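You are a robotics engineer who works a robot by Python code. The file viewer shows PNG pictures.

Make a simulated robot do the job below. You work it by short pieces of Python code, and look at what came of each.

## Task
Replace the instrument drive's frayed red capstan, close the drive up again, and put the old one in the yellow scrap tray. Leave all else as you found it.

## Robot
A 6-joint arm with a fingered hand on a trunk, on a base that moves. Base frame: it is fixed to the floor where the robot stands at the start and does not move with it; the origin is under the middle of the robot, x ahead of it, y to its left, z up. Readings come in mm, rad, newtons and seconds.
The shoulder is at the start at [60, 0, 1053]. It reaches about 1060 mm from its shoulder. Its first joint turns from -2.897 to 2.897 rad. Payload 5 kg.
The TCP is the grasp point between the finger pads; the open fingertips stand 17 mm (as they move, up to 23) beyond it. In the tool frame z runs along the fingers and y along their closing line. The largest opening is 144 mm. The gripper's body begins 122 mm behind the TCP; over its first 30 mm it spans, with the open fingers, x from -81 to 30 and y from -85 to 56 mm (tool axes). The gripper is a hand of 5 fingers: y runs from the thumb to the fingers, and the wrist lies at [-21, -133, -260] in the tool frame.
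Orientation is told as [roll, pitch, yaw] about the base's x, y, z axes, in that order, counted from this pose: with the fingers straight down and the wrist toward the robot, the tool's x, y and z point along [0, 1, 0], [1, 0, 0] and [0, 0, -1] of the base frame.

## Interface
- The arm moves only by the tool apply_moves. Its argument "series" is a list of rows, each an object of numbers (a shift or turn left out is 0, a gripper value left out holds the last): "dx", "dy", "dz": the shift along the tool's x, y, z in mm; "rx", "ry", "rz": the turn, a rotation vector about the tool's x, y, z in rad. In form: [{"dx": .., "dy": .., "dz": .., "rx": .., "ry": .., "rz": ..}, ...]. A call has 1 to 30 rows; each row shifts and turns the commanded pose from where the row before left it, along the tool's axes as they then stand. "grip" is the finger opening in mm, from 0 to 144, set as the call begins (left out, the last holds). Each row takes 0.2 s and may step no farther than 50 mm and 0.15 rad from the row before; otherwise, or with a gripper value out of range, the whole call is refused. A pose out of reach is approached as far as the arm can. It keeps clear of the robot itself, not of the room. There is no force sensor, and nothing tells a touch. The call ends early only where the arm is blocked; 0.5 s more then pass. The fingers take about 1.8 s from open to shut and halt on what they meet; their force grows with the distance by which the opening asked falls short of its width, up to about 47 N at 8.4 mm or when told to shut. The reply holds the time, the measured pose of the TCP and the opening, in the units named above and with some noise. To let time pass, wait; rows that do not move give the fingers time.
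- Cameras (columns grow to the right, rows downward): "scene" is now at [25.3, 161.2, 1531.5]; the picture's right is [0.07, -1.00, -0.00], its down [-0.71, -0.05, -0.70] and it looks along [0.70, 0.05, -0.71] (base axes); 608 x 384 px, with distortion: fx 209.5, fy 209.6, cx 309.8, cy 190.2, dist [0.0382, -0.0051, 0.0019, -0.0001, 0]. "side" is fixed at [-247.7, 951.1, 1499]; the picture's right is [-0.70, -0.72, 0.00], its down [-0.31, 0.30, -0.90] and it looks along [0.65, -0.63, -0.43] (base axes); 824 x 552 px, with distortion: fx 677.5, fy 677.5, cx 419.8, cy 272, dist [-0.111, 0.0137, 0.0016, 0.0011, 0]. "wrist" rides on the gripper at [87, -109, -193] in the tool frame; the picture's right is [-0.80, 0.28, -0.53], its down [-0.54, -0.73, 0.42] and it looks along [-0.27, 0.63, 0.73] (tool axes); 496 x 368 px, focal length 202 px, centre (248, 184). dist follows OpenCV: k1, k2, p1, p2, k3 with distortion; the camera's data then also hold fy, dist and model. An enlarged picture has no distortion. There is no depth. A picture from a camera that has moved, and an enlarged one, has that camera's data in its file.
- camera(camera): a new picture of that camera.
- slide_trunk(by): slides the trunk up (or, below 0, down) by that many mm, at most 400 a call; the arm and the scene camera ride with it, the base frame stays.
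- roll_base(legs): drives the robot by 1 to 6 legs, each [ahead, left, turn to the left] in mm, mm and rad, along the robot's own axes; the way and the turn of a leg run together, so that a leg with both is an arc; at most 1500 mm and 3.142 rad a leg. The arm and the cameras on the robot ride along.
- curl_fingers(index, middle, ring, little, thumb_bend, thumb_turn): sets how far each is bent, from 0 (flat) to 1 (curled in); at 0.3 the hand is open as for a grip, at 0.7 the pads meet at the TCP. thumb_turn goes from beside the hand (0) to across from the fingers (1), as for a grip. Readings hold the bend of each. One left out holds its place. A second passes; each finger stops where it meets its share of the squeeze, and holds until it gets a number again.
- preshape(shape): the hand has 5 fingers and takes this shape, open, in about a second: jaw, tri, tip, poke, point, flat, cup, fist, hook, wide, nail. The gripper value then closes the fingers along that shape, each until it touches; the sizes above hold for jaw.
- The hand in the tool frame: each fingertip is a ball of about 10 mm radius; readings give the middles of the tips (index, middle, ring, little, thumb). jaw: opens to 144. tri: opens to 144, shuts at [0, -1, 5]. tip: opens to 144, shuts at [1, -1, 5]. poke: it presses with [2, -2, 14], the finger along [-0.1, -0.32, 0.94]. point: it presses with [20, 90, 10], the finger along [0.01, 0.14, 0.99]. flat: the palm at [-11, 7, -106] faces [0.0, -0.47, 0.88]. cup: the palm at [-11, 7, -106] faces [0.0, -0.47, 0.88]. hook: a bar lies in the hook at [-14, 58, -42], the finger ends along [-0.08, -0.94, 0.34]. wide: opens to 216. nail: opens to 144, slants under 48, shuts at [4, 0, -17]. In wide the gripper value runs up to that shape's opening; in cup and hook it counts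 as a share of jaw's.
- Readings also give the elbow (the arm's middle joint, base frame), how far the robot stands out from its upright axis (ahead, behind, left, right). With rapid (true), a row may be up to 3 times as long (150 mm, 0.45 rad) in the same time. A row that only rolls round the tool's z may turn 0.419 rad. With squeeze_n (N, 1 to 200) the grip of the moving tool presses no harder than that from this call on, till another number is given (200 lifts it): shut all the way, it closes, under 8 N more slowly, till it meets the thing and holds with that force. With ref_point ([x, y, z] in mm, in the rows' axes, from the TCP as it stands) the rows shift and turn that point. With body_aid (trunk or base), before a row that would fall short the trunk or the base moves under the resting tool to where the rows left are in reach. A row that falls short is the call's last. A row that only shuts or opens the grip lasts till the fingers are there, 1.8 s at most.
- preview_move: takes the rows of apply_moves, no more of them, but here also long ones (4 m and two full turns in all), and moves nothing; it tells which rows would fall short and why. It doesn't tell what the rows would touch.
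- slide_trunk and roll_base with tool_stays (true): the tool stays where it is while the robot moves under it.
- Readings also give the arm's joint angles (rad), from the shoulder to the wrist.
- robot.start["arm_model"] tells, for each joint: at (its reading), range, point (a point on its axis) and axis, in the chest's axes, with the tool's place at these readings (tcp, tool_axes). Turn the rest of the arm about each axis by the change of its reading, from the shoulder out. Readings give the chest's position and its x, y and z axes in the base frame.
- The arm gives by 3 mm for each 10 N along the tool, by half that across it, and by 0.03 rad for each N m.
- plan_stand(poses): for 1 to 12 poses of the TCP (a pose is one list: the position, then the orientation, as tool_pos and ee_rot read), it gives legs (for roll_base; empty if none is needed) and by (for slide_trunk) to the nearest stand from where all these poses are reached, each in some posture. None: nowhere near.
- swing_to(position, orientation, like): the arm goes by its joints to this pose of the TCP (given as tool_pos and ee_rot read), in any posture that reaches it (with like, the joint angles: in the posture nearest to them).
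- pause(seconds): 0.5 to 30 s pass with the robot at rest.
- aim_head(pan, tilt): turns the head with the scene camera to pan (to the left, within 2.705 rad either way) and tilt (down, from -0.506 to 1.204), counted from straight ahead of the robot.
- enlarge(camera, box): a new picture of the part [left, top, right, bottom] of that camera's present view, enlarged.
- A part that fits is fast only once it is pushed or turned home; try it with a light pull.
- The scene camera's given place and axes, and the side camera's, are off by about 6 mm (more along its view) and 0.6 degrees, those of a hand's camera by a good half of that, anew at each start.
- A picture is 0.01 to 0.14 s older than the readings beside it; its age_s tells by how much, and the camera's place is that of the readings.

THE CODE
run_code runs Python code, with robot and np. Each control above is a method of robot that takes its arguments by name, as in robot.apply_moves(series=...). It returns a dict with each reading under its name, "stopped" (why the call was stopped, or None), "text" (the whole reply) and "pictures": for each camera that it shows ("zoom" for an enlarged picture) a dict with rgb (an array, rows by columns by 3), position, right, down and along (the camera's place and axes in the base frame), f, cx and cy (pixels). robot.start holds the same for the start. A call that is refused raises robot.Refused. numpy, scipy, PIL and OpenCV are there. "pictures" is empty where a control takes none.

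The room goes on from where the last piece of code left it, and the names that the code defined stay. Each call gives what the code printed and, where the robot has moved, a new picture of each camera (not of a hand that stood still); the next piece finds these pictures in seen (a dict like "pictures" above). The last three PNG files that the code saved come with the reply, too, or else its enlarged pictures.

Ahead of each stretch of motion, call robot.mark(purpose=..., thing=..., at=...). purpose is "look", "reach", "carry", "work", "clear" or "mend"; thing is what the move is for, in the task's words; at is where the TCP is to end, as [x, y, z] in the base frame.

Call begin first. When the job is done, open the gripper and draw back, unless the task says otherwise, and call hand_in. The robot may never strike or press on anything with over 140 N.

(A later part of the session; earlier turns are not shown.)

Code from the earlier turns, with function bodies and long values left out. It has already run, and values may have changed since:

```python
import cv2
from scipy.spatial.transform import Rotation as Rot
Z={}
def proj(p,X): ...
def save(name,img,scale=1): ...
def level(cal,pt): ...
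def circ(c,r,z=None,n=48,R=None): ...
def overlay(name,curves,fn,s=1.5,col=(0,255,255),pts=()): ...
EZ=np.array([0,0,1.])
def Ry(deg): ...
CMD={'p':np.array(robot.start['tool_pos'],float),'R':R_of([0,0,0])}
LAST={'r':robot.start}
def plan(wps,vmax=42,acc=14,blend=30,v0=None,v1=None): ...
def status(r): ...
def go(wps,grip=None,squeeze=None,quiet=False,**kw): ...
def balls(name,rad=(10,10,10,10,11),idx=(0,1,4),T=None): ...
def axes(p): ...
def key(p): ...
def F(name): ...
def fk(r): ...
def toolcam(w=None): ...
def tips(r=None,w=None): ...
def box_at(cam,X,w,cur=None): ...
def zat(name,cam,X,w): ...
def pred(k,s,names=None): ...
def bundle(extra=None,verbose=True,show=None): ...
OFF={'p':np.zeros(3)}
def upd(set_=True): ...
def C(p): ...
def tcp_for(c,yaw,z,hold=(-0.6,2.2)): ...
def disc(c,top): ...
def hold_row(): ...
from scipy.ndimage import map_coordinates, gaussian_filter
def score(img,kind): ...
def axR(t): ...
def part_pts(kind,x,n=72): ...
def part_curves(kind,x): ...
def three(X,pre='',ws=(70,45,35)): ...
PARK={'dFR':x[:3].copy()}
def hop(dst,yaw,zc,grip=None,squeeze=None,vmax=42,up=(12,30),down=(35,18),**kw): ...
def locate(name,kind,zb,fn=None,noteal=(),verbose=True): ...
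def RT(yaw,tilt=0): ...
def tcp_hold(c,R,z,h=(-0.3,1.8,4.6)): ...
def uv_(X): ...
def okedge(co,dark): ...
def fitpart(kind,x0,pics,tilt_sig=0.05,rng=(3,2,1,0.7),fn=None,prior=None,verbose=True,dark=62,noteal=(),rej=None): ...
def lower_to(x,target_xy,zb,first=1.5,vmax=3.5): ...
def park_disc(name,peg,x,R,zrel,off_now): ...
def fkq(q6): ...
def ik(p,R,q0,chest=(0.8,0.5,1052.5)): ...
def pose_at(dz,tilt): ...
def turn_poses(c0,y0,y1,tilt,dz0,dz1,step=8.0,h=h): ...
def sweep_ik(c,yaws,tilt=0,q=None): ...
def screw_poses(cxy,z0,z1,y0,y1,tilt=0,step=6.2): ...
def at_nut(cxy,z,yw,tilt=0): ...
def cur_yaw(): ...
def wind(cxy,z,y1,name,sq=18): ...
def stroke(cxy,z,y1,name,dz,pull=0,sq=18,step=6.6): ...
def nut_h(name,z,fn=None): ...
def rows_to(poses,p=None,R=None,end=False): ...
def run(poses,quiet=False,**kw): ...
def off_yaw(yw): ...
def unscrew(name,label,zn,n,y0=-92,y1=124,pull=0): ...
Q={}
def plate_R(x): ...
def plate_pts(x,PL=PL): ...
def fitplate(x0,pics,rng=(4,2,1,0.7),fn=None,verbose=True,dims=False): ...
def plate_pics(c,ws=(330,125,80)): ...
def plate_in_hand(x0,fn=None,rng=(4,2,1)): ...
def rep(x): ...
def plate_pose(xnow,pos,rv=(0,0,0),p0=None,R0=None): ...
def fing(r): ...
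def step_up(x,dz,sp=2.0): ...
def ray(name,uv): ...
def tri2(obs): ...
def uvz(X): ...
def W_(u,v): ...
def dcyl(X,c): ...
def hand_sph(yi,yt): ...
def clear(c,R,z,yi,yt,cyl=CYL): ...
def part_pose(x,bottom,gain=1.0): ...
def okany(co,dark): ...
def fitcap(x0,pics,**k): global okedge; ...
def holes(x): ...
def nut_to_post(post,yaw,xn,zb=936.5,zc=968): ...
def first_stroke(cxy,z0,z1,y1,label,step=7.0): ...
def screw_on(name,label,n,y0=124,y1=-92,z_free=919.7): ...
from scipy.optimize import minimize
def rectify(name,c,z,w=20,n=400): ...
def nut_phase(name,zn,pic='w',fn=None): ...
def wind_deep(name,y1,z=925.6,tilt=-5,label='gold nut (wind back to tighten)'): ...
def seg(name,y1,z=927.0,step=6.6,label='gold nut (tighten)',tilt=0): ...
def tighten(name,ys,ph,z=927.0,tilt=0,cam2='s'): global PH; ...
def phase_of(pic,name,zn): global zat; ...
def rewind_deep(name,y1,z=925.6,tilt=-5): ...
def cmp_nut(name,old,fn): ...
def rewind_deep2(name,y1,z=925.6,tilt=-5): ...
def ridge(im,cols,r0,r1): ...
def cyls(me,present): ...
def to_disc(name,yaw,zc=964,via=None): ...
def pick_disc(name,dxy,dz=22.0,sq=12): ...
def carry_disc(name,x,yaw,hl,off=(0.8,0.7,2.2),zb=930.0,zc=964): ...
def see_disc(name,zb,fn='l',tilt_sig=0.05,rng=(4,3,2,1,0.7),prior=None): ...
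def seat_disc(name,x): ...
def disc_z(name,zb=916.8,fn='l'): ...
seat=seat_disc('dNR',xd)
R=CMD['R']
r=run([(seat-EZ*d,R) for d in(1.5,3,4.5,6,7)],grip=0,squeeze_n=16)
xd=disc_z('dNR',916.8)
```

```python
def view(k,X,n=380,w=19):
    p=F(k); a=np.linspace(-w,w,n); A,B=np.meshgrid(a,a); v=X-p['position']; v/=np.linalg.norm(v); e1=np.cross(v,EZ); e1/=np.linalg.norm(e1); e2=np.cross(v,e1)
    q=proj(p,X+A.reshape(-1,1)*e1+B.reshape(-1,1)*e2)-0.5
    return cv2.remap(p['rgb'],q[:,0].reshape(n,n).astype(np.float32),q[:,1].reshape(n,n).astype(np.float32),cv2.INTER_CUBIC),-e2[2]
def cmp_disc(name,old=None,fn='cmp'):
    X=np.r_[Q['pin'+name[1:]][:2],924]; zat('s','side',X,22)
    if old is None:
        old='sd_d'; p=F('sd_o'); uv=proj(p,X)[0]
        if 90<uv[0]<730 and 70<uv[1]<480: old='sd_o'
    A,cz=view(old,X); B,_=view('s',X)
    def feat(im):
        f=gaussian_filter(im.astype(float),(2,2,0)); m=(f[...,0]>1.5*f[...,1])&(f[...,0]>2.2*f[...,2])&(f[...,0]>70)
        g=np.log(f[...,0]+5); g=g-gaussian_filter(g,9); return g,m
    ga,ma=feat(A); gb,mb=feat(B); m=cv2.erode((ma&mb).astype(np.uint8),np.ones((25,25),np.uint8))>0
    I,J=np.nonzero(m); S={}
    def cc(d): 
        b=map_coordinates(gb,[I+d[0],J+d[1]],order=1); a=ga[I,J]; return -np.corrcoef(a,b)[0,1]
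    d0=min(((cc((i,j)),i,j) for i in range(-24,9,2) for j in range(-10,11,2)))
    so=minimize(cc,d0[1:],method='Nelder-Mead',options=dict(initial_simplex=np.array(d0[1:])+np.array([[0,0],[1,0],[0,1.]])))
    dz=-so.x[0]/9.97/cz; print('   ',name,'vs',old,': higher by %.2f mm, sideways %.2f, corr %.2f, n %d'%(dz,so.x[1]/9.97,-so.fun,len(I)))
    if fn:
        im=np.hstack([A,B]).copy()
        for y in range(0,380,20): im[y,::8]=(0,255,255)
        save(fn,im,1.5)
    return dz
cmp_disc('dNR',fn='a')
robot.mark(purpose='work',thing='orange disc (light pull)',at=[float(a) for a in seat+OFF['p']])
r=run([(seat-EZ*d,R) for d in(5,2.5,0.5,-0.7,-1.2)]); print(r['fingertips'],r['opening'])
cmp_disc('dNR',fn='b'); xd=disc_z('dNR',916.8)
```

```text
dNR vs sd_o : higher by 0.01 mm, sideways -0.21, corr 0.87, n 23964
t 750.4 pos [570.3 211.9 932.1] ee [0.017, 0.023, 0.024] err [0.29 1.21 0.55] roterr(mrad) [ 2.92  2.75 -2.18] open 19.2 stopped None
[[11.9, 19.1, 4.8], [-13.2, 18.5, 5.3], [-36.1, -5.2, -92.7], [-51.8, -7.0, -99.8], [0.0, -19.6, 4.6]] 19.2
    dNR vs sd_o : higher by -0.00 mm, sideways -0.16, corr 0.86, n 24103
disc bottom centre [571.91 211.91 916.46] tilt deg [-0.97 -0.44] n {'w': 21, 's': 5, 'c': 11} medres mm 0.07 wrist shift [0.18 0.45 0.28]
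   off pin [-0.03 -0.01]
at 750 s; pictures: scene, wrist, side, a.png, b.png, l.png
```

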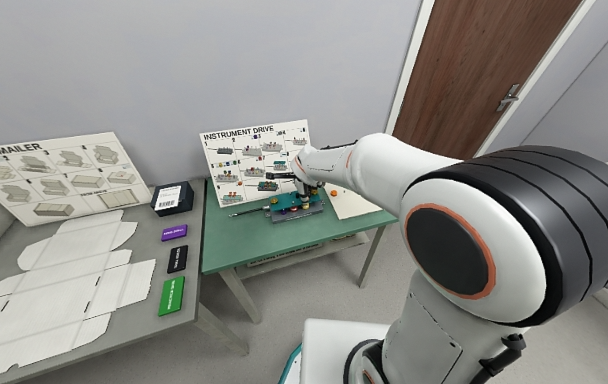

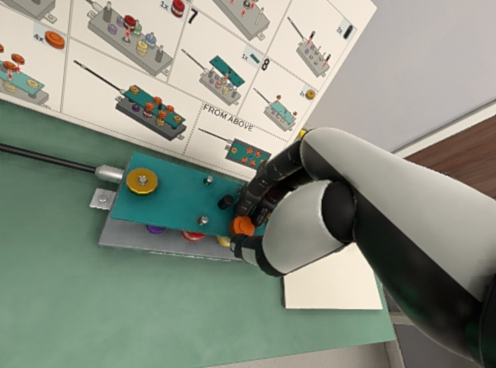

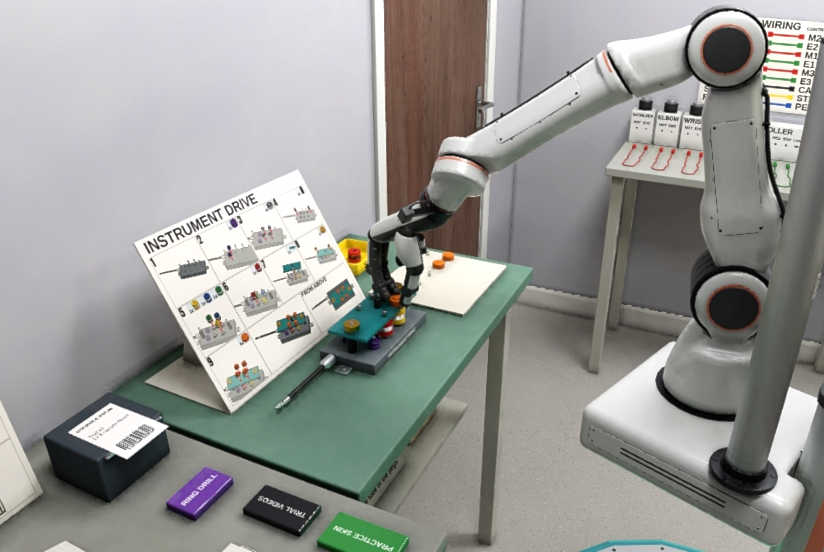

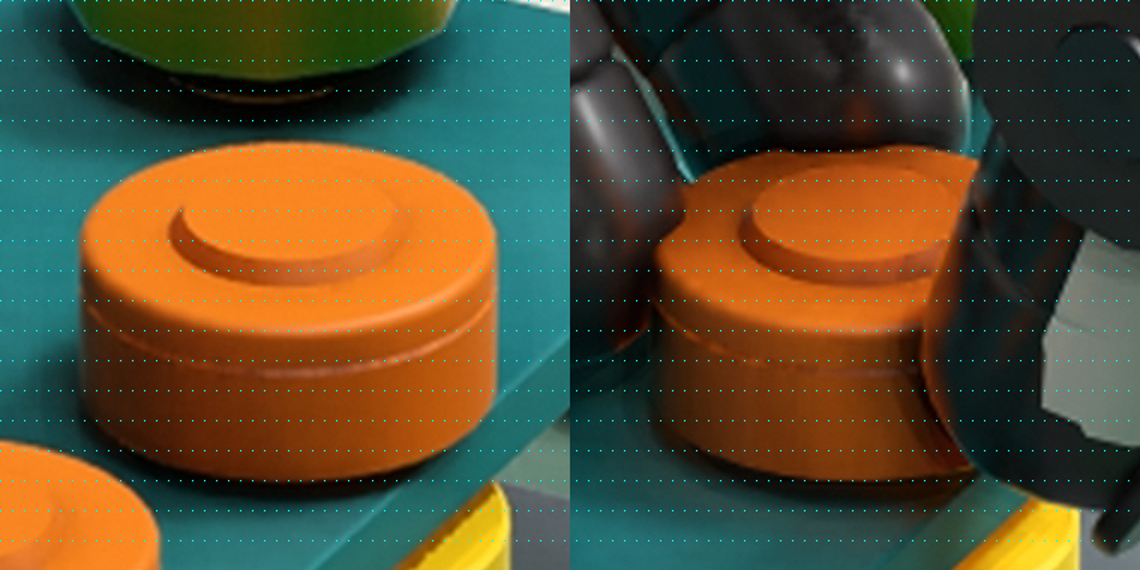

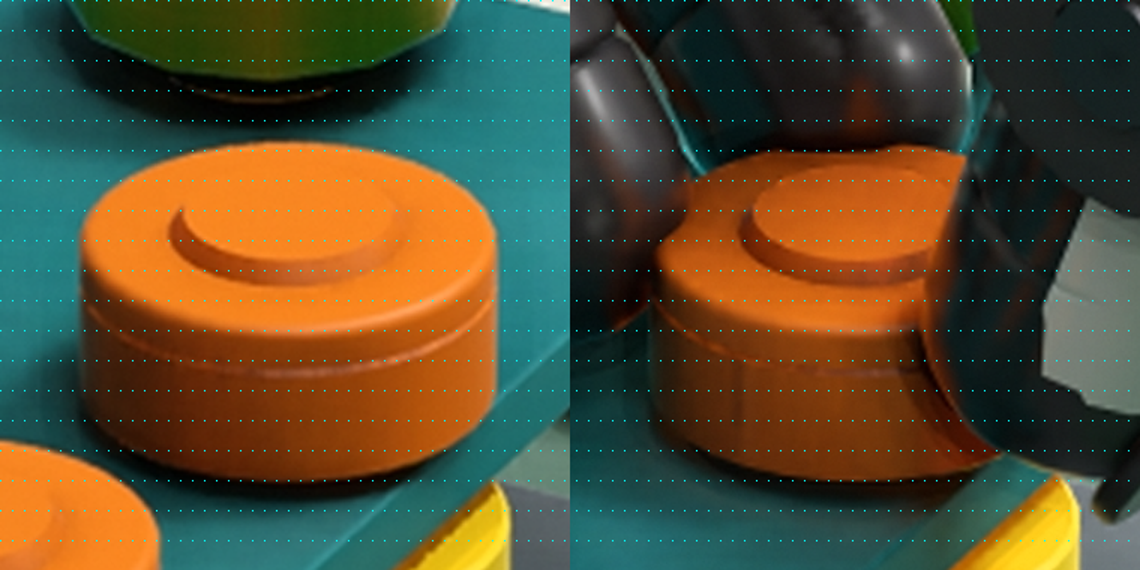

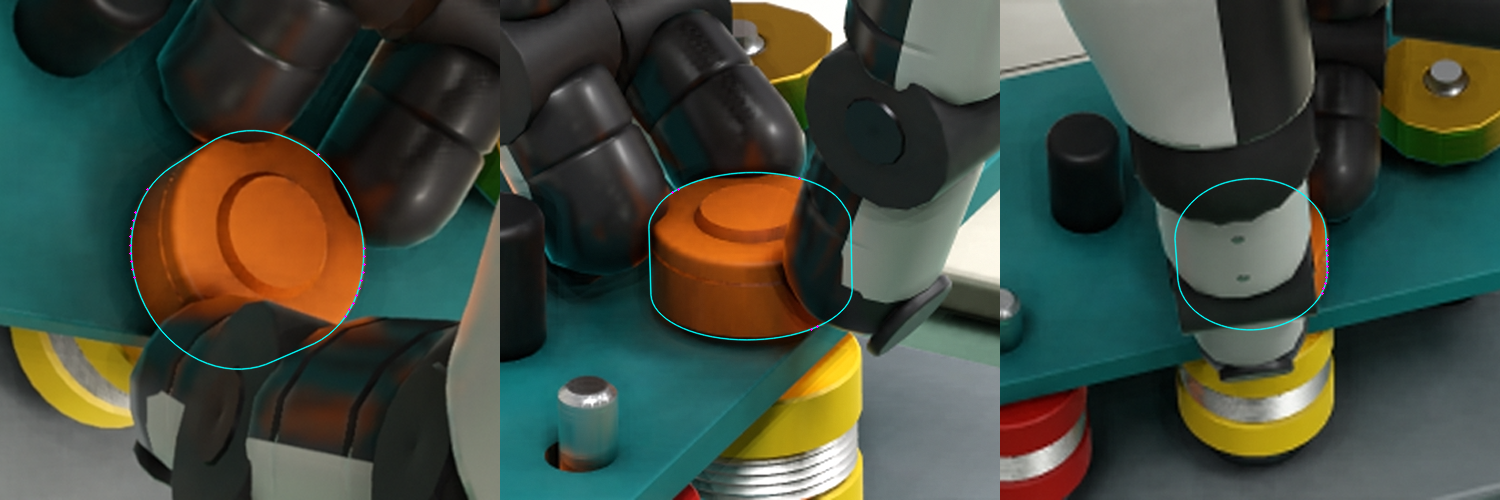

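```python
robot.mark(purpose='clear',thing='orange disc',at=[float(Q['pinNR'][0]),float(Q['pinNR'][1]),962.0])
r=run([(seat+EZ*0.6,R)],grip=31,squeeze_n=12); print(r['fingertips'],r['opening'])
def to_disc(name,yaw,zc=964):
    OFF['p']=np.array([0.4,0.4,2.3]); R=RT(yaw); c=PARK[name][:2]; tg=tcp_hold(c,R,870.8)
    robot.mark(purpose='reach',thing='orange disc',at=[float(a) for a in tg])
    go([(CMD['p']+EZ*20,CMD['R'])],vmax=14,acc=5,v0=4,v1=12,quiet=True) if False else None
    p=CMD['p']; dst=C(tg+EZ*22)
    r=go([(np.r_[p[:2],zc],CMD['R']),(np.r_[dst[:2],zc],R),(dst,R)],blend=[(12,30),(60,45)],vmax=42,acc=8,v0=5,v1=4); print(r['fingertips'],r['opening'])
    pics=three(np.r_[c,866])
    xs=fitpart('disc',np.r_[c,859.8],['s','c'],tilt_sig=0.02,noteal=['s'],fn='a',prior=np.array([2,2,1.]))
    xw=fitpart('disc',np.r_[c,859.8],['w'],tilt_sig=1e-3,fn='b')
    p,Rw=toolcam(Z['w']); inh=Rw.T@(xw[:3]-p); print('disc in tool (free depth)',inh)
    xw=fitpart('disc',np.r_[c,p[2]-(CMD['p'][2]+2.3-859.8)],['w'],tilt_sig=1e-3,prior=np.array([20,20,0.05]),verbose=False)
    inh2=Rw.T@(xw[:3]-p); inh3=R.T@(xs[:3]-CMD['p']-OFF['p']); print('disc in tool (depth by cmd)',inh2,'by fixed cams and cmd',inh3)
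    return (inh+inh2)/2*0.75+inh3*0.25
m=to_disc('dNL',45); print(m); cmp_disc('dNR',fn='c')
```

```text
t 751.9 pos [570.  212.5 933.5] ee [0.017, 0.02, 0.025] err [-0.    1.8   2.55] roterr(mrad) [ 3.   -0.25 -1.18] open 31.7 stopped None
[[13.2, 25.2, 5.2], [-12.7, 25.7, 5.0], [-35.5, -11.5, -80.1], [-51.0, -11.2, -90.2], [-0.3, -26.2, 3.6]] 31.7
t 756.0 pos [715.5 -48.3 896.9] ee [0.0, 0.002, 0.779] err [-0.76  1.28  1.84] roterr(mrad) [-1.4   1.35 -6.02] open 32.1 stopped None
[[11.5, 26.3, 4.7], [-12.7, 25.7, 5.0], [-35.3, -10.4, -79.2], [-51.2, -12.1, -88.2], [-0.3, -26.2, 3.6]] 32.1
disc bottom centre [717.64 -48.05 859.76] tilt deg [0.03 0.04] n {'s': 64, 'c': 90} medres mm 0.07 wrist shift [0. 0. 0.]
disc bottom centre [715.26 -46.61 861.48] tilt deg [ 0. -0.] n {'w': 72} medres mm 0.03 wrist shift [0. 0. 0.]
disc in tool (free depth) [-0.17  1.94 35.72]
disc in tool (depth by cmd) [-0.84  2.89 37.53] by fixed cams and cmd [ 0.11  1.5  37.6 ]
[-0.35  2.19 36.87]
    dNR vs sd_o : higher by -0.02 mm, sideways -0.03, corr 0.97, n 39043
at 756 s; pictures: scene, wrist, side, a.png, b.png, c.png
```

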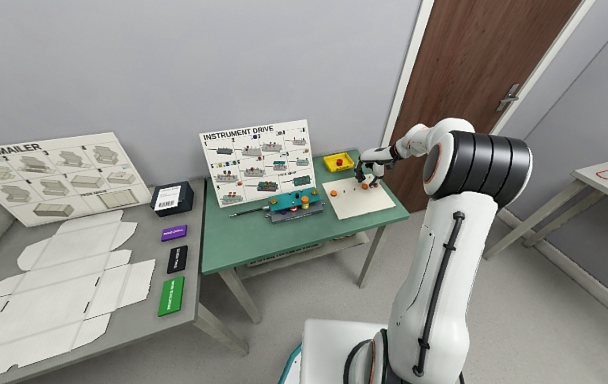

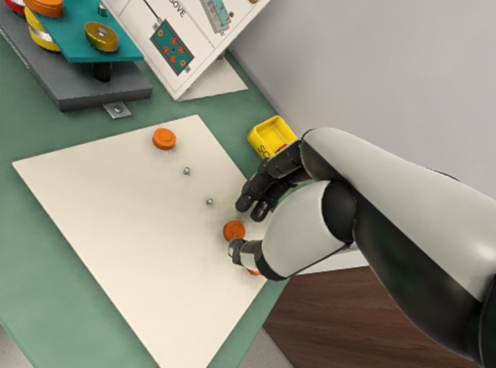

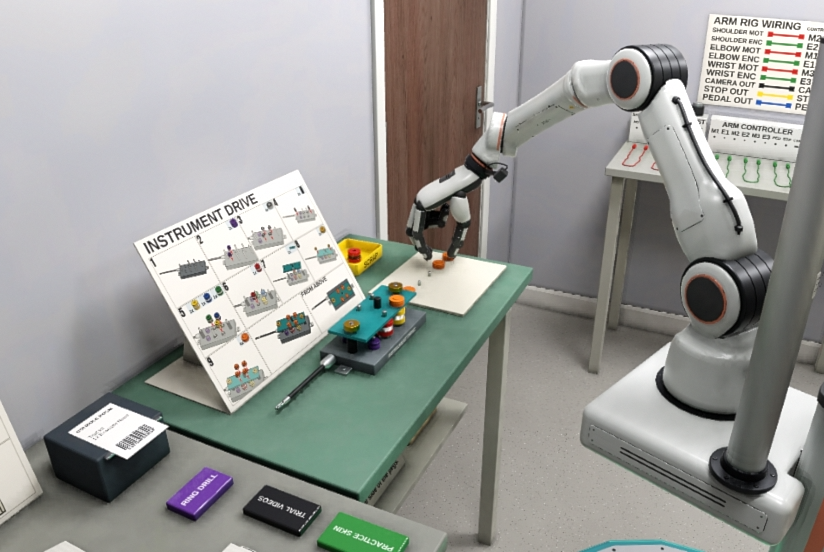

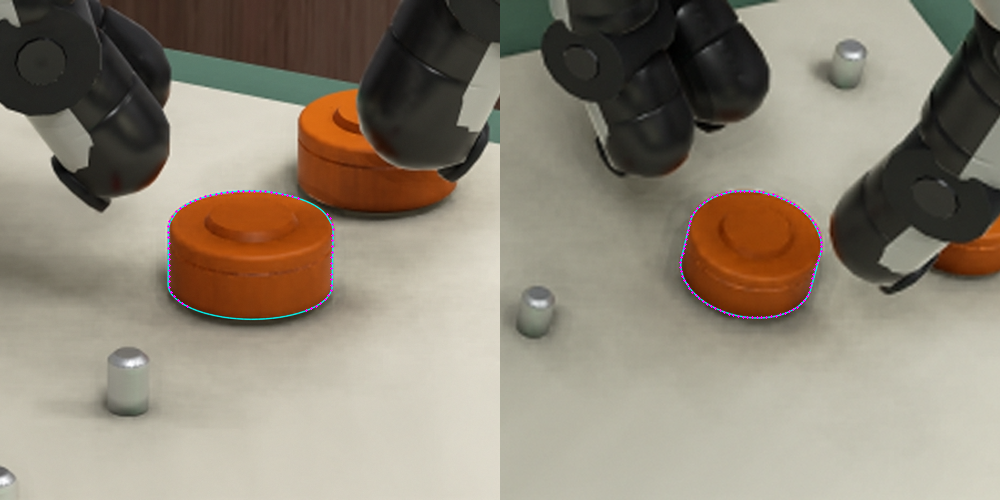

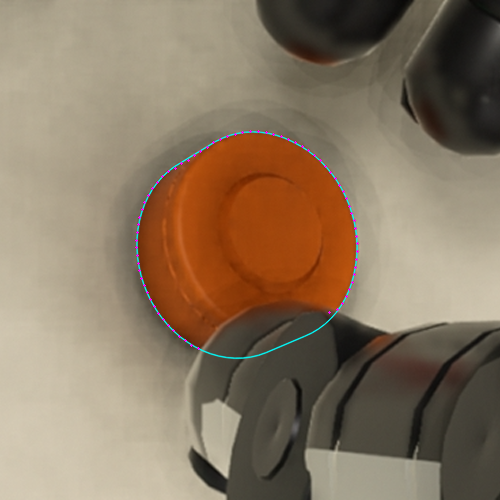

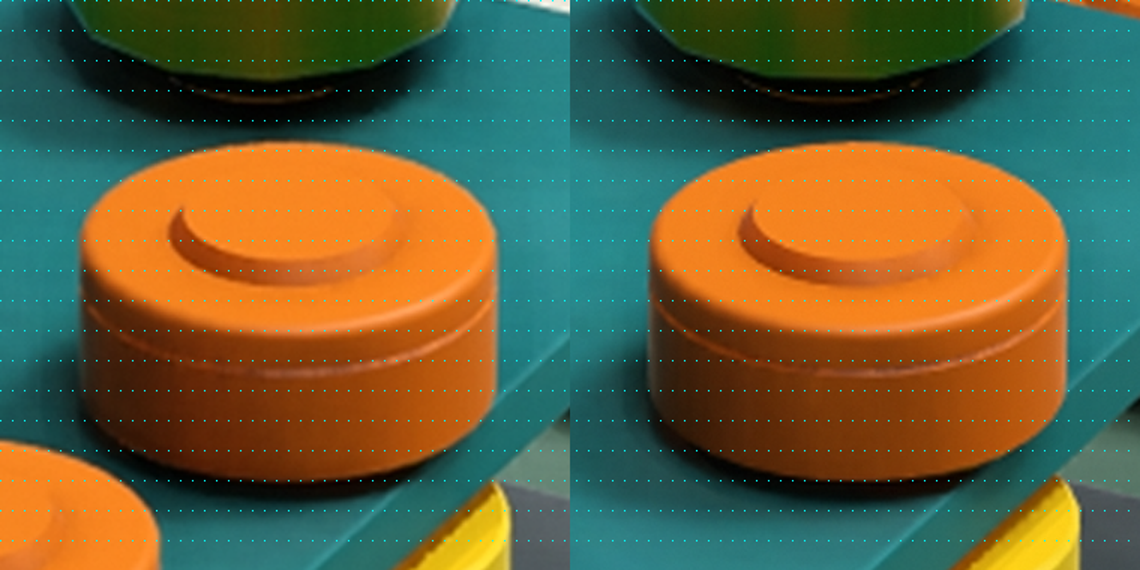

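```python
xd=pick_disc('dNL',(0.0,0.3),21.8)
assert abs(xd[2]-876)<2 and np.linalg.norm(xd[3:5])<0.1 and 15<LAST['r']['opening']<24
xd=carry_disc('dNL',xd,58,(-0.2,1.5,15.3))
```

```text
t 757.3 pos [715.5 -49.7 875.2] ee [0.002, 0.002, 0.779] err [-0.97 -0.33  1.94] roterr(mrad) [ 0.02  2.76 -6.02] open 32.1 stopped None
t 758.8 pos [715.6 -49.6 874.7] ee [0.002, 0.002, 0.779] err [-0.87 -0.23  1.44] roterr(mrad) [ 0.02  2.76 -6.02] open 23.3 stopped None
[[12.6, 19.3, 4.6], [-12.7, 19.9, 5.0], [-34.5, -10.0, -86.9], [-50.8, -10.1, -95.3], [-0.6, -20.0, 2.6]] 23.3
t 760.1 pos [716.2 -48.5 891.2] ee [-0.002, 0.002, 0.777] err [-0.27  0.87  1.94] roterr(mrad) [-2.82 -0.06 -8.01] open 19.7 stopped None
[[12.2, 19.6, 6.4], [-12.0, 19.9, 4.7], [-35.0, -5.8, -92.6], [-54.1, -7.8, -100.3], [0.2, -19.8, 3.9]] 19.7
disc bottom centre [717.88 -48.18 874.04] tilt deg [ 0.68 -1.69] n {'s': 48, 'c': 41} medres mm 0.04 wrist shift [0. 0. 0.]
disc bottom centre [716.13 -47.38 876.26] tilt deg [ 0.44 -2.76] n {'w': 40} medres mm 0.02 wrist shift [0. 0. 0.]
in tool by wrist [-0.08  2.63 14.97] by fixed+cmd [-0.16  1.28 17.52] axis in tool [ 0.01 -0.03 -1.  ]
t 764.0 pos [554.7 256.3 945.5] ee [0.011, 0.023, 1.003] err [1.3  0.86 2.33] roterr(mrad) [-1.03  3.7  -9.17] open 19.8 stopped None
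[[12.2, 19.6, 6.4], [-12.0, 19.9, 4.7], [-35.0, -5.8, -92.6], [-54.1, -7.8, -100.3], [0.2, -19.8, 3.9]] 19.8
disc bottom centre [556.23 258.32 930.99] tilt deg [ 0.87 -0.99] n {'w': 21, 's': 39, 'c': 24} medres mm 0.05 wrist shift [0.5  0.69 0.5 ]
   off pin [1.38 1.22]
at 764 s; pictures: scene, wrist, side, a.png, b.png, l.png
```

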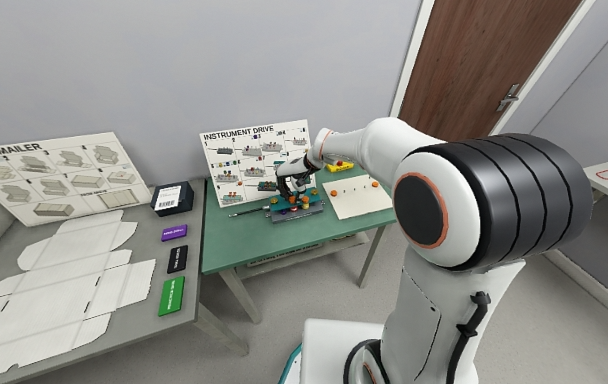

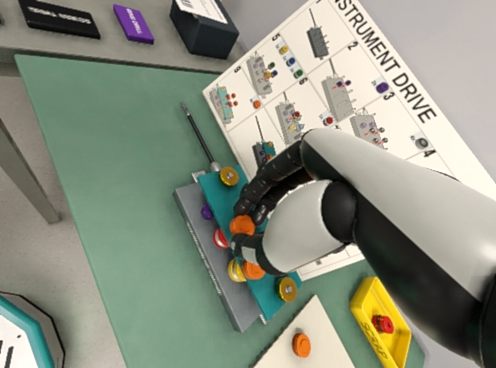

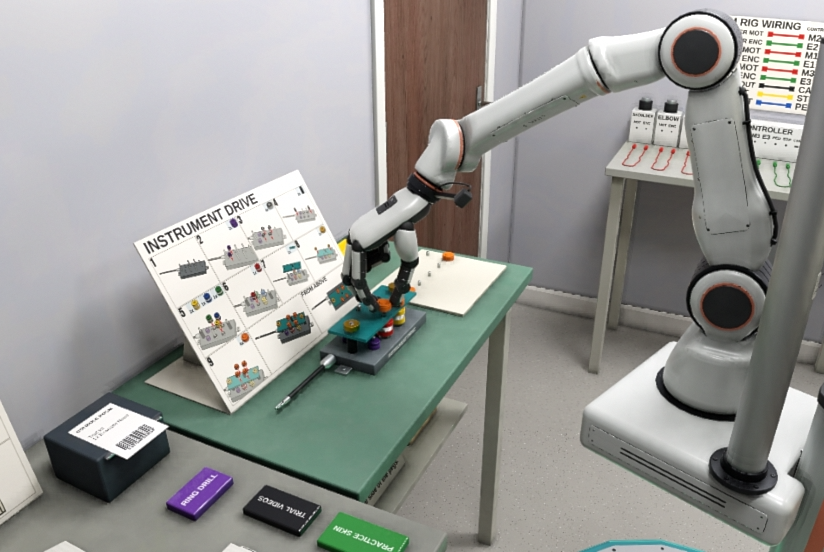

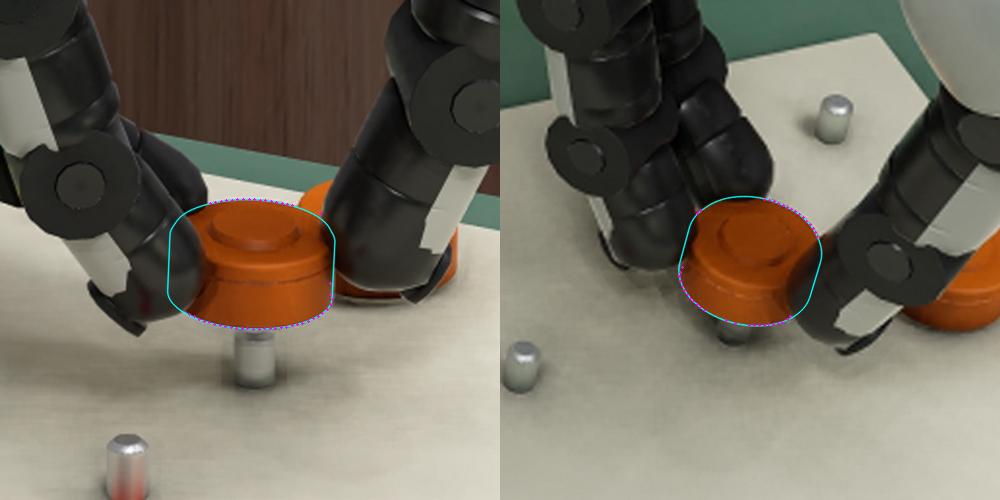

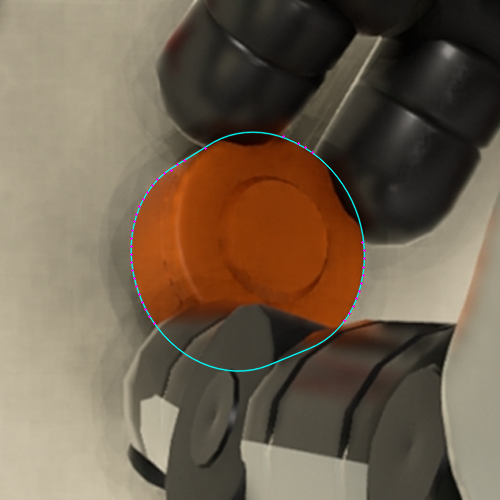

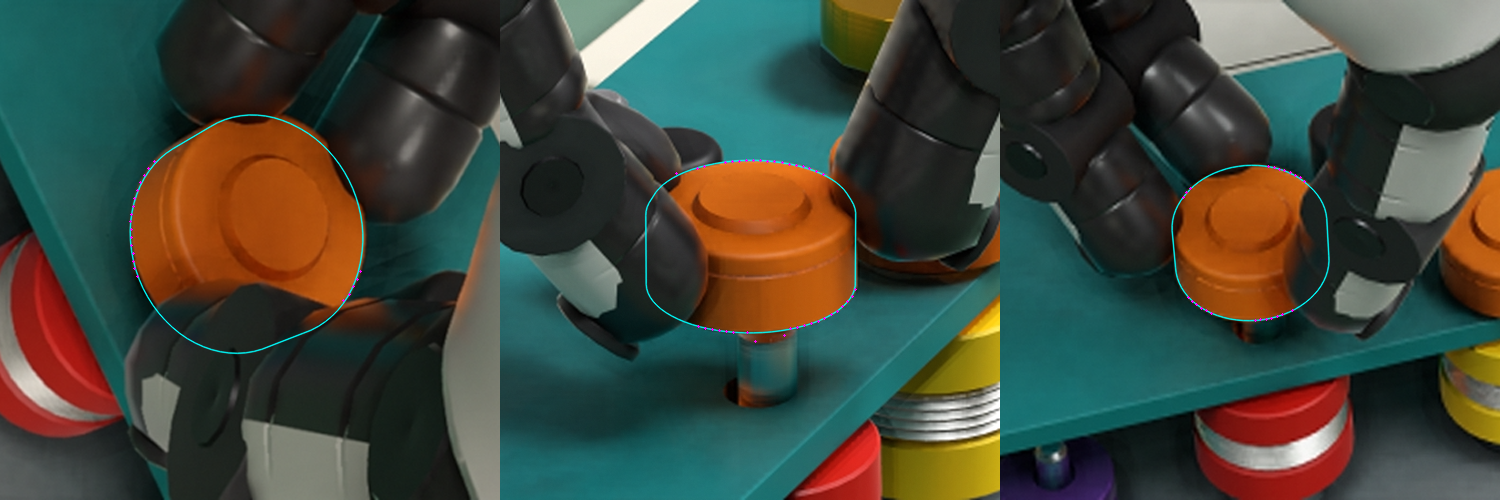

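```python
def seat_disc(name,x,g=0.9):
    pin=Q['pin'+name[1:]]; d=np.r_[(pin[:2]-x[:2])*g,0]; R=CMD['R']
    seat=CMD['p']+d+EZ*(916.6-x[2])
    r=go([(CMD['p']+d-EZ*2,R),(seat,R)],vmax=2.8,acc=1,v0=2,v1=1.5,blend=1); print(r['fingertips'],r['opening'])
    return seat
def press_disc(name,seat,deep=7):
    R=CMD['R']
    robot.mark(purpose='work',thing='orange disc (press home)',at=[float(a) for a in seat+OFF['p']])
    r=run([(seat-EZ*d,R) for d in np.r_[np.arange(1.5,deep-0.5,1.5),deep]],grip=0,squeeze_n=16); print(r['fingertips'],r['opening'])
    return cmp_disc(name,fn='a')
def pull_disc(name,seat):
    R=CMD['R']; robot.mark(purpose='work',thing='orange disc (light pull)',at=[float(a) for a in seat+OFF['p']])
    r=run([(seat-EZ*d,R) for d in(5,2.5,0.5,-0.7,-1.2)]); print(r['fingertips'],r['opening'])
    return cmp_disc(name,fn='b')
seat=seat_disc('dNL',xd); xd=disc_z('dNL',917.8)
assert xd[2]<919.2 and np.linalg.norm(xd[:2]-Q['pinNL'][:2])<1.2
dz=press_disc('dNL',seat)
if abs(dz)<0.25: dz=pull_disc('dNL',seat)
```

```text
t 765.7 pos [553.7 256.6 933.4] ee [0.011, 0.023, 1.003] err [1.5  2.28 4.59] roterr(mrad) [-1.03  3.7  -9.17] open 19.8 stopped None
[[12.2, 19.6, 6.4], [-12.0, 19.9, 4.7], [-35.0, -5.8, -92.6], [-54.1, -7.8, -100.3], [0.2, -19.8, 3.9]] 19.8
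disc bottom centre [555.25 257.31 917.51] tilt deg [ 0.47 -0.67] n {'w': 18, 's': 27, 'c': 27} medres mm 0.03 wrist shift [-0.84  0.43 -0.34]
   off pin [0.4  0.21]
t 766.8 pos [552.6 255.5 930.9] ee [0.009, 0.016, 1.001] err [0.47 1.19 9.09] roterr(mrad) [  3.82  -1.73 -11.12] open 20.9 stopped None
[[12.7, 19.5, 5.4], [-12.9, 18.4, 4.7], [-35.0, -5.8, -92.6], [-53.3, -7.9, -100.2], [-1.5, -20.2, 3.6]] 20.9
    dNL vs sd_o : higher by -0.06 mm, sideways -0.05, corr 0.82, n 32762
t 768.0 pos [554.1 256.2 931. ] ee [0.011, 0.024, 1.005] err [1.96 1.82 0.99] roterr(mrad) [-1.88  4.23 -7.17] open 20.4 stopped None
[[12.7, 19.5, 5.4], [-12.9, 18.4, 4.7], [-35.0, -5.8, -92.6], [-53.6, -8.1, -99.3], [-1.5, -20.2, 3.6]] 20.4
    dNL vs sd_o : higher by -0.07 mm, sideways 0.02, corr 0.79, n 32040
at 768 s; pictures: scene, wrist, side, l.png, a.png, b.png
```

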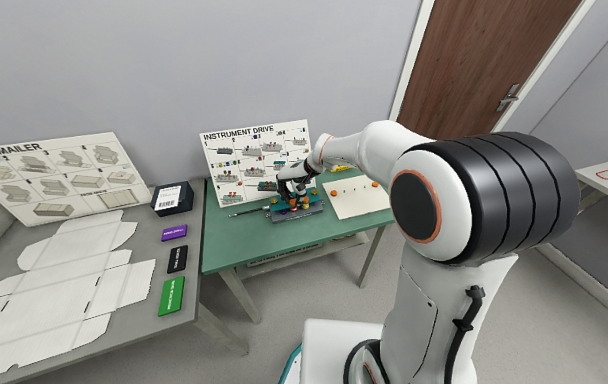

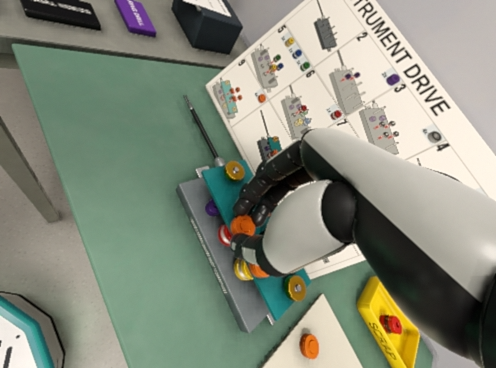

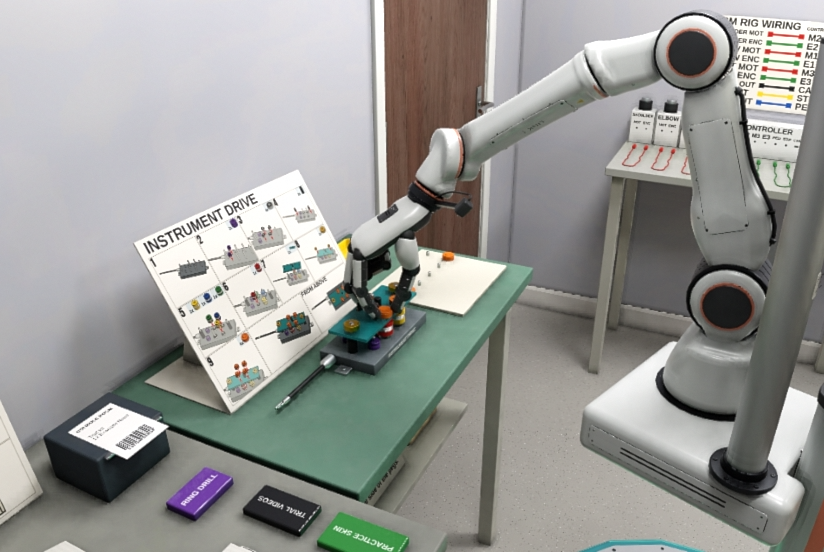

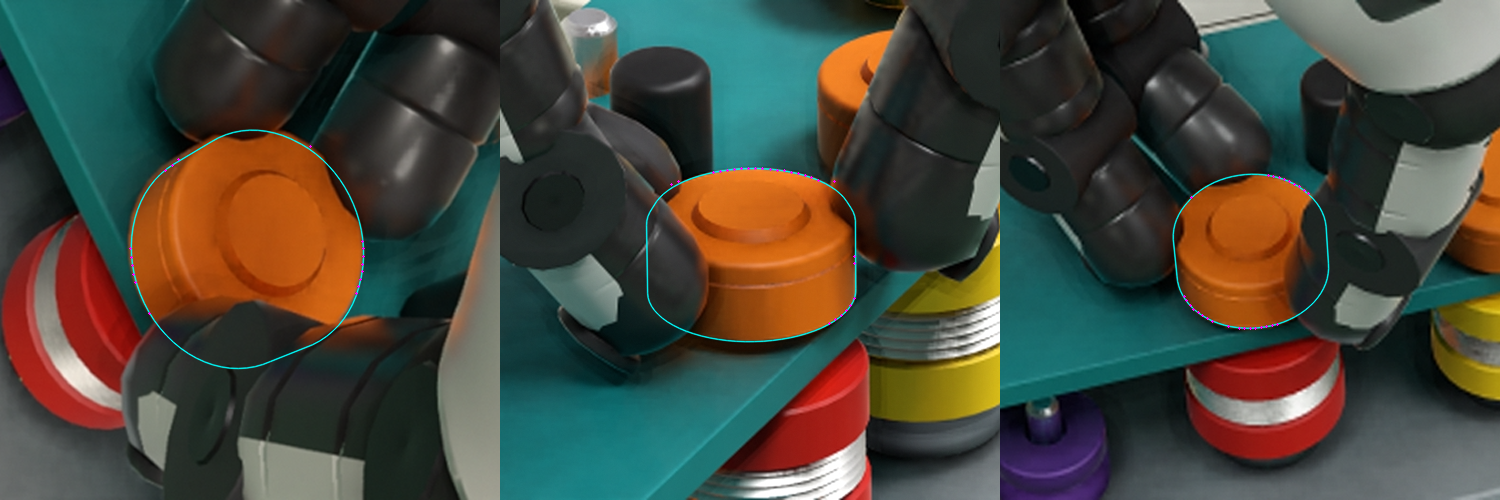

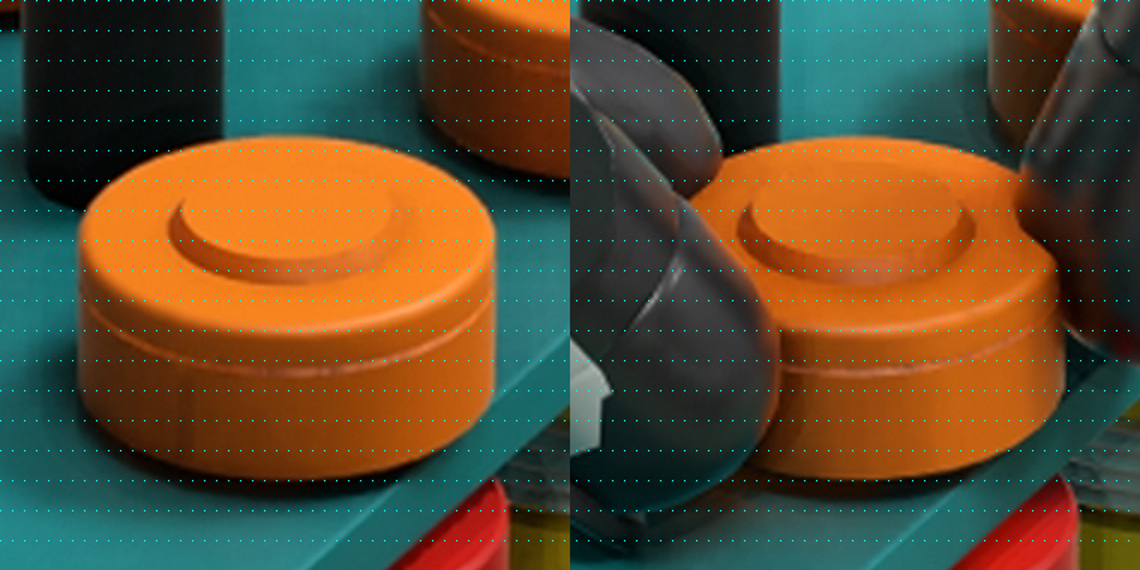

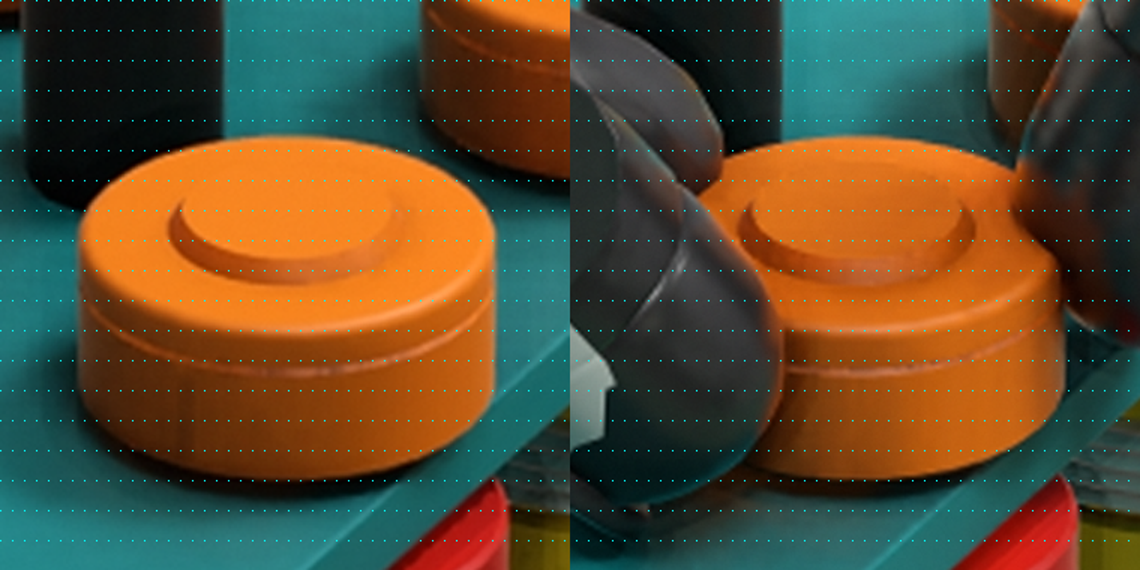

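```python
robot.mark(purpose='clear',thing='orange disc',at=[float(Q['pinNL'][0]),float(Q['pinNL'][1]),962.0])
r=run([(seat+EZ*0.6,CMD['R'])],grip=31,squeeze_n=12); print(r['fingertips'],r['opening'])
m=to_disc('dFR',45); print(m); cmp_disc('dNL',fn='c')
```

```text
t 769.5 pos [553.9 256.1 930.9] ee [0.011, 0.024, 1.005] err [1.77 1.72 1.49] roterr(mrad) [-1.88  4.23 -7.17] open 31.7 stopped None
[[11.8, 25.2, 5.4], [-13.1, 25.1, 5.9], [-35.2, -10.6, -80.0], [-51.6, -10.9, -89.8], [-0.8, -26.0, 3.6]] 31.7
t 772.9 pos [665.   93.4 897.7] ee [0.004, 0.002, 0.779] err [0.61 1.09 2.57] roterr(mrad) [ 1.38  4.12 -6.02] open 32.0 stopped None
[[11.8, 25.2, 5.4], [-11.7, 25.9, 5.1], [-35.1, -10.6, -78.5], [-51.1, -11.1, -88.6], [-0.8, -26.0, 3.6]] 32.0
disc bottom centre [666.09  93.74 860.03] tilt deg [-0.03 -0.22] n {'s': 38, 'c': 82} medres mm 0.07 wrist shift [0. 0. 0.]
disc bottom centre [664.46  93.88 861.38] tilt deg [ 0. -0.] n {'w': 72} medres mm 0.03 wrist shift [0. 0. 0.]
disc in tool (free depth) [ 0.42  2.24 36.06]
disc in tool (depth by cmd) [-0.15  3.06 37.61] by fixed cams and cmd [-0.19  1.64 37.41]
[ 0.06  2.4  36.98]
    dNL vs sd_o : higher by -0.03 mm, sideways -0.02, corr 0.97, n 47804
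at 773 s; pictures: scene, wrist, side, a.png, b.png, c.png
```

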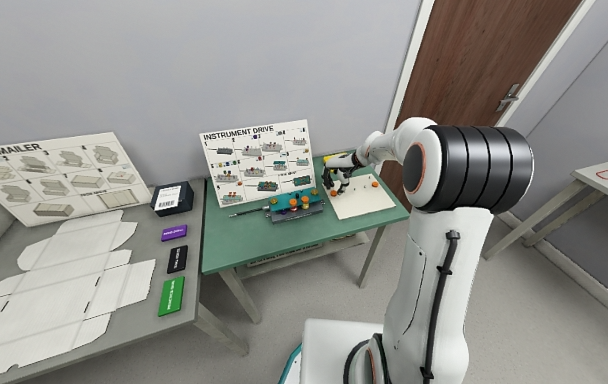

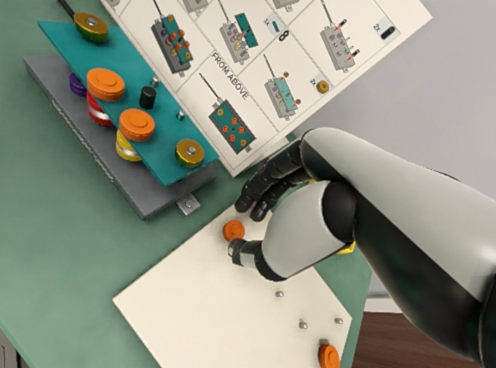

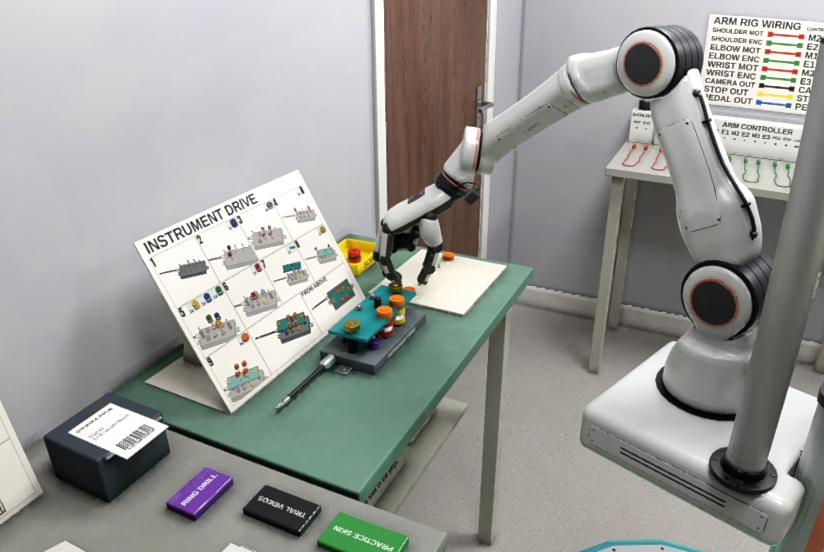

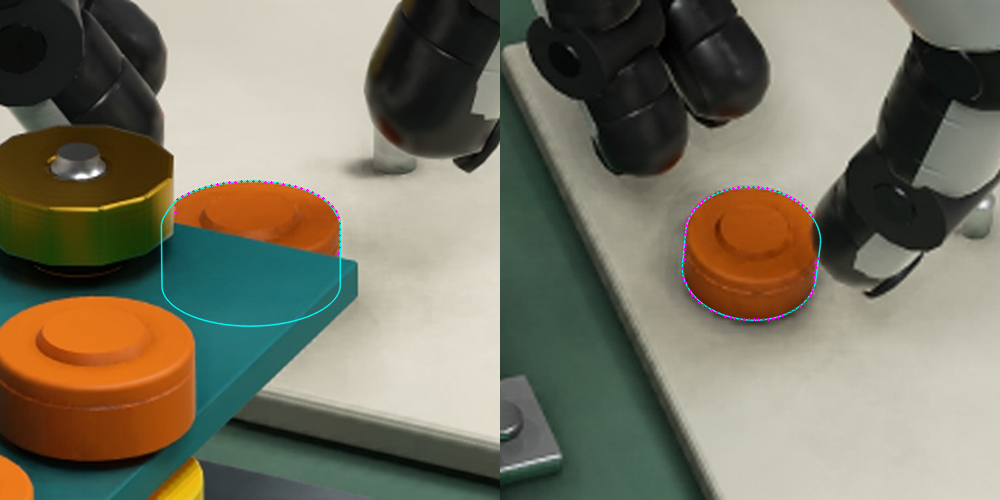

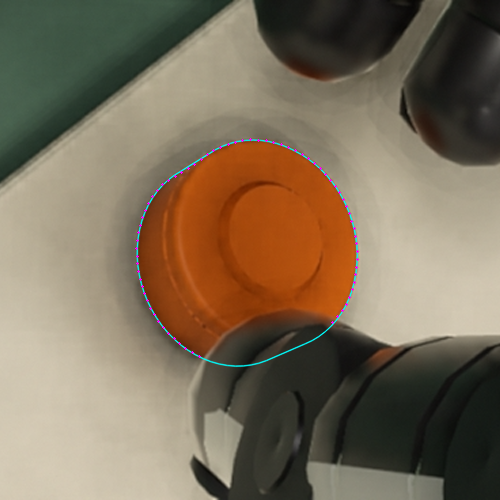

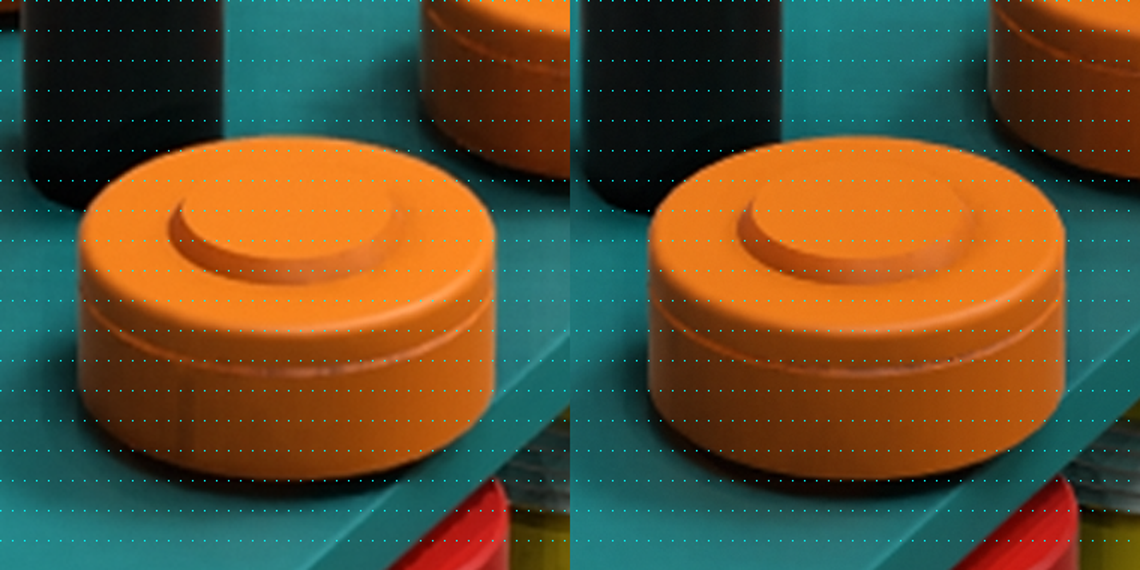

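```python
xd=pick_disc('dFR',(0.3,0.4),21.7)
assert abs(xd[2]-876)<2.5 and np.linalg.norm(xd[3:5])<0.1 and 15<LAST['r']['opening']<24
xd=carry_disc('dFR',xd,52,(-0.2,2.0,15.3),off=(1.1,1.0,2.4))
```

```text
t 774.2 pos [664.9  93.6 875.4] ee [0.004, 0.002, 0.779] err [0.44 0.79 1.97] roterr(mrad) [ 1.38  4.12 -6.02] open 32.0 stopped None
t 775.5 pos [664.9  93.6 875.8] ee [0.004, 0.002, 0.779] err [0.44 0.79 2.37] roterr(mrad) [ 1.38  4.12 -6.02] open 21.4 stopped None
[[12.1, 19.1, 5.1], [-13.2, 20.7, 5.7], [-35.5, -10.7, -84.9], [-51.2, -9.9, -94.3], [0.5, -21.1, 3.9]] 21.4
t 777.0 pos [665.5  94.6 890.7] ee [0.004, 0.002, 0.779] err [1.04 1.79 1.27] roterr(mrad) [ 1.38  4.12 -6.02] open 21.3 stopped None
[[12.1, 19.1, 5.1], [-12.9, 19.9, 4.9], [-35.5, -6.7, -92.2], [-52.1, -7.5, -99.8], [0.5, -21.1, 3.9]] 21.3
disc bottom centre [665.85  93.8  874.7 ] tilt deg [ 1.71 -2.05] n {'s': 41, 'c': 34} medres mm 0.04 wrist shift [0. 0. 0.]
disc bottom centre [665.55  95.06 878.71] tilt deg [ 1.32 -2.21] n {'w': 36} medres mm 0.02 wrist shift [0. 0. 0.]
in tool by wrist [-1.41  0.56 14.66] by fixed+cmd [-0.28  1.12 17.03] axis in tool [ 0.   -0.05 -1.  ]
t 780.2 pos [618.5 230.8 944.2] ee [0.006, 0.031, 0.9] err [0.49 2.7  1.2 ] roterr(mrad) [ 3.27  1.08 -8.17] open 0.0 stopped None
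[[12.4, 4.9, 4.7], [-13.0, 3.6, 5.1], [-35.5, -10.7, -84.2], [-51.6, -9.9, -93.9], [0.8, -7.0, 3.0]] 0.0
disc bottom centre [621.47 224.69 927.05] tilt deg [-0.71 -1.63] n {'w': 6, 's': 3} medres mm 0.11 wrist shift [ 0.02 -0.01  0.03]
   off pin [ 1.33 -5.49]
at 780 s; pictures: scene, wrist, side, a.png, b.png, l.png
```

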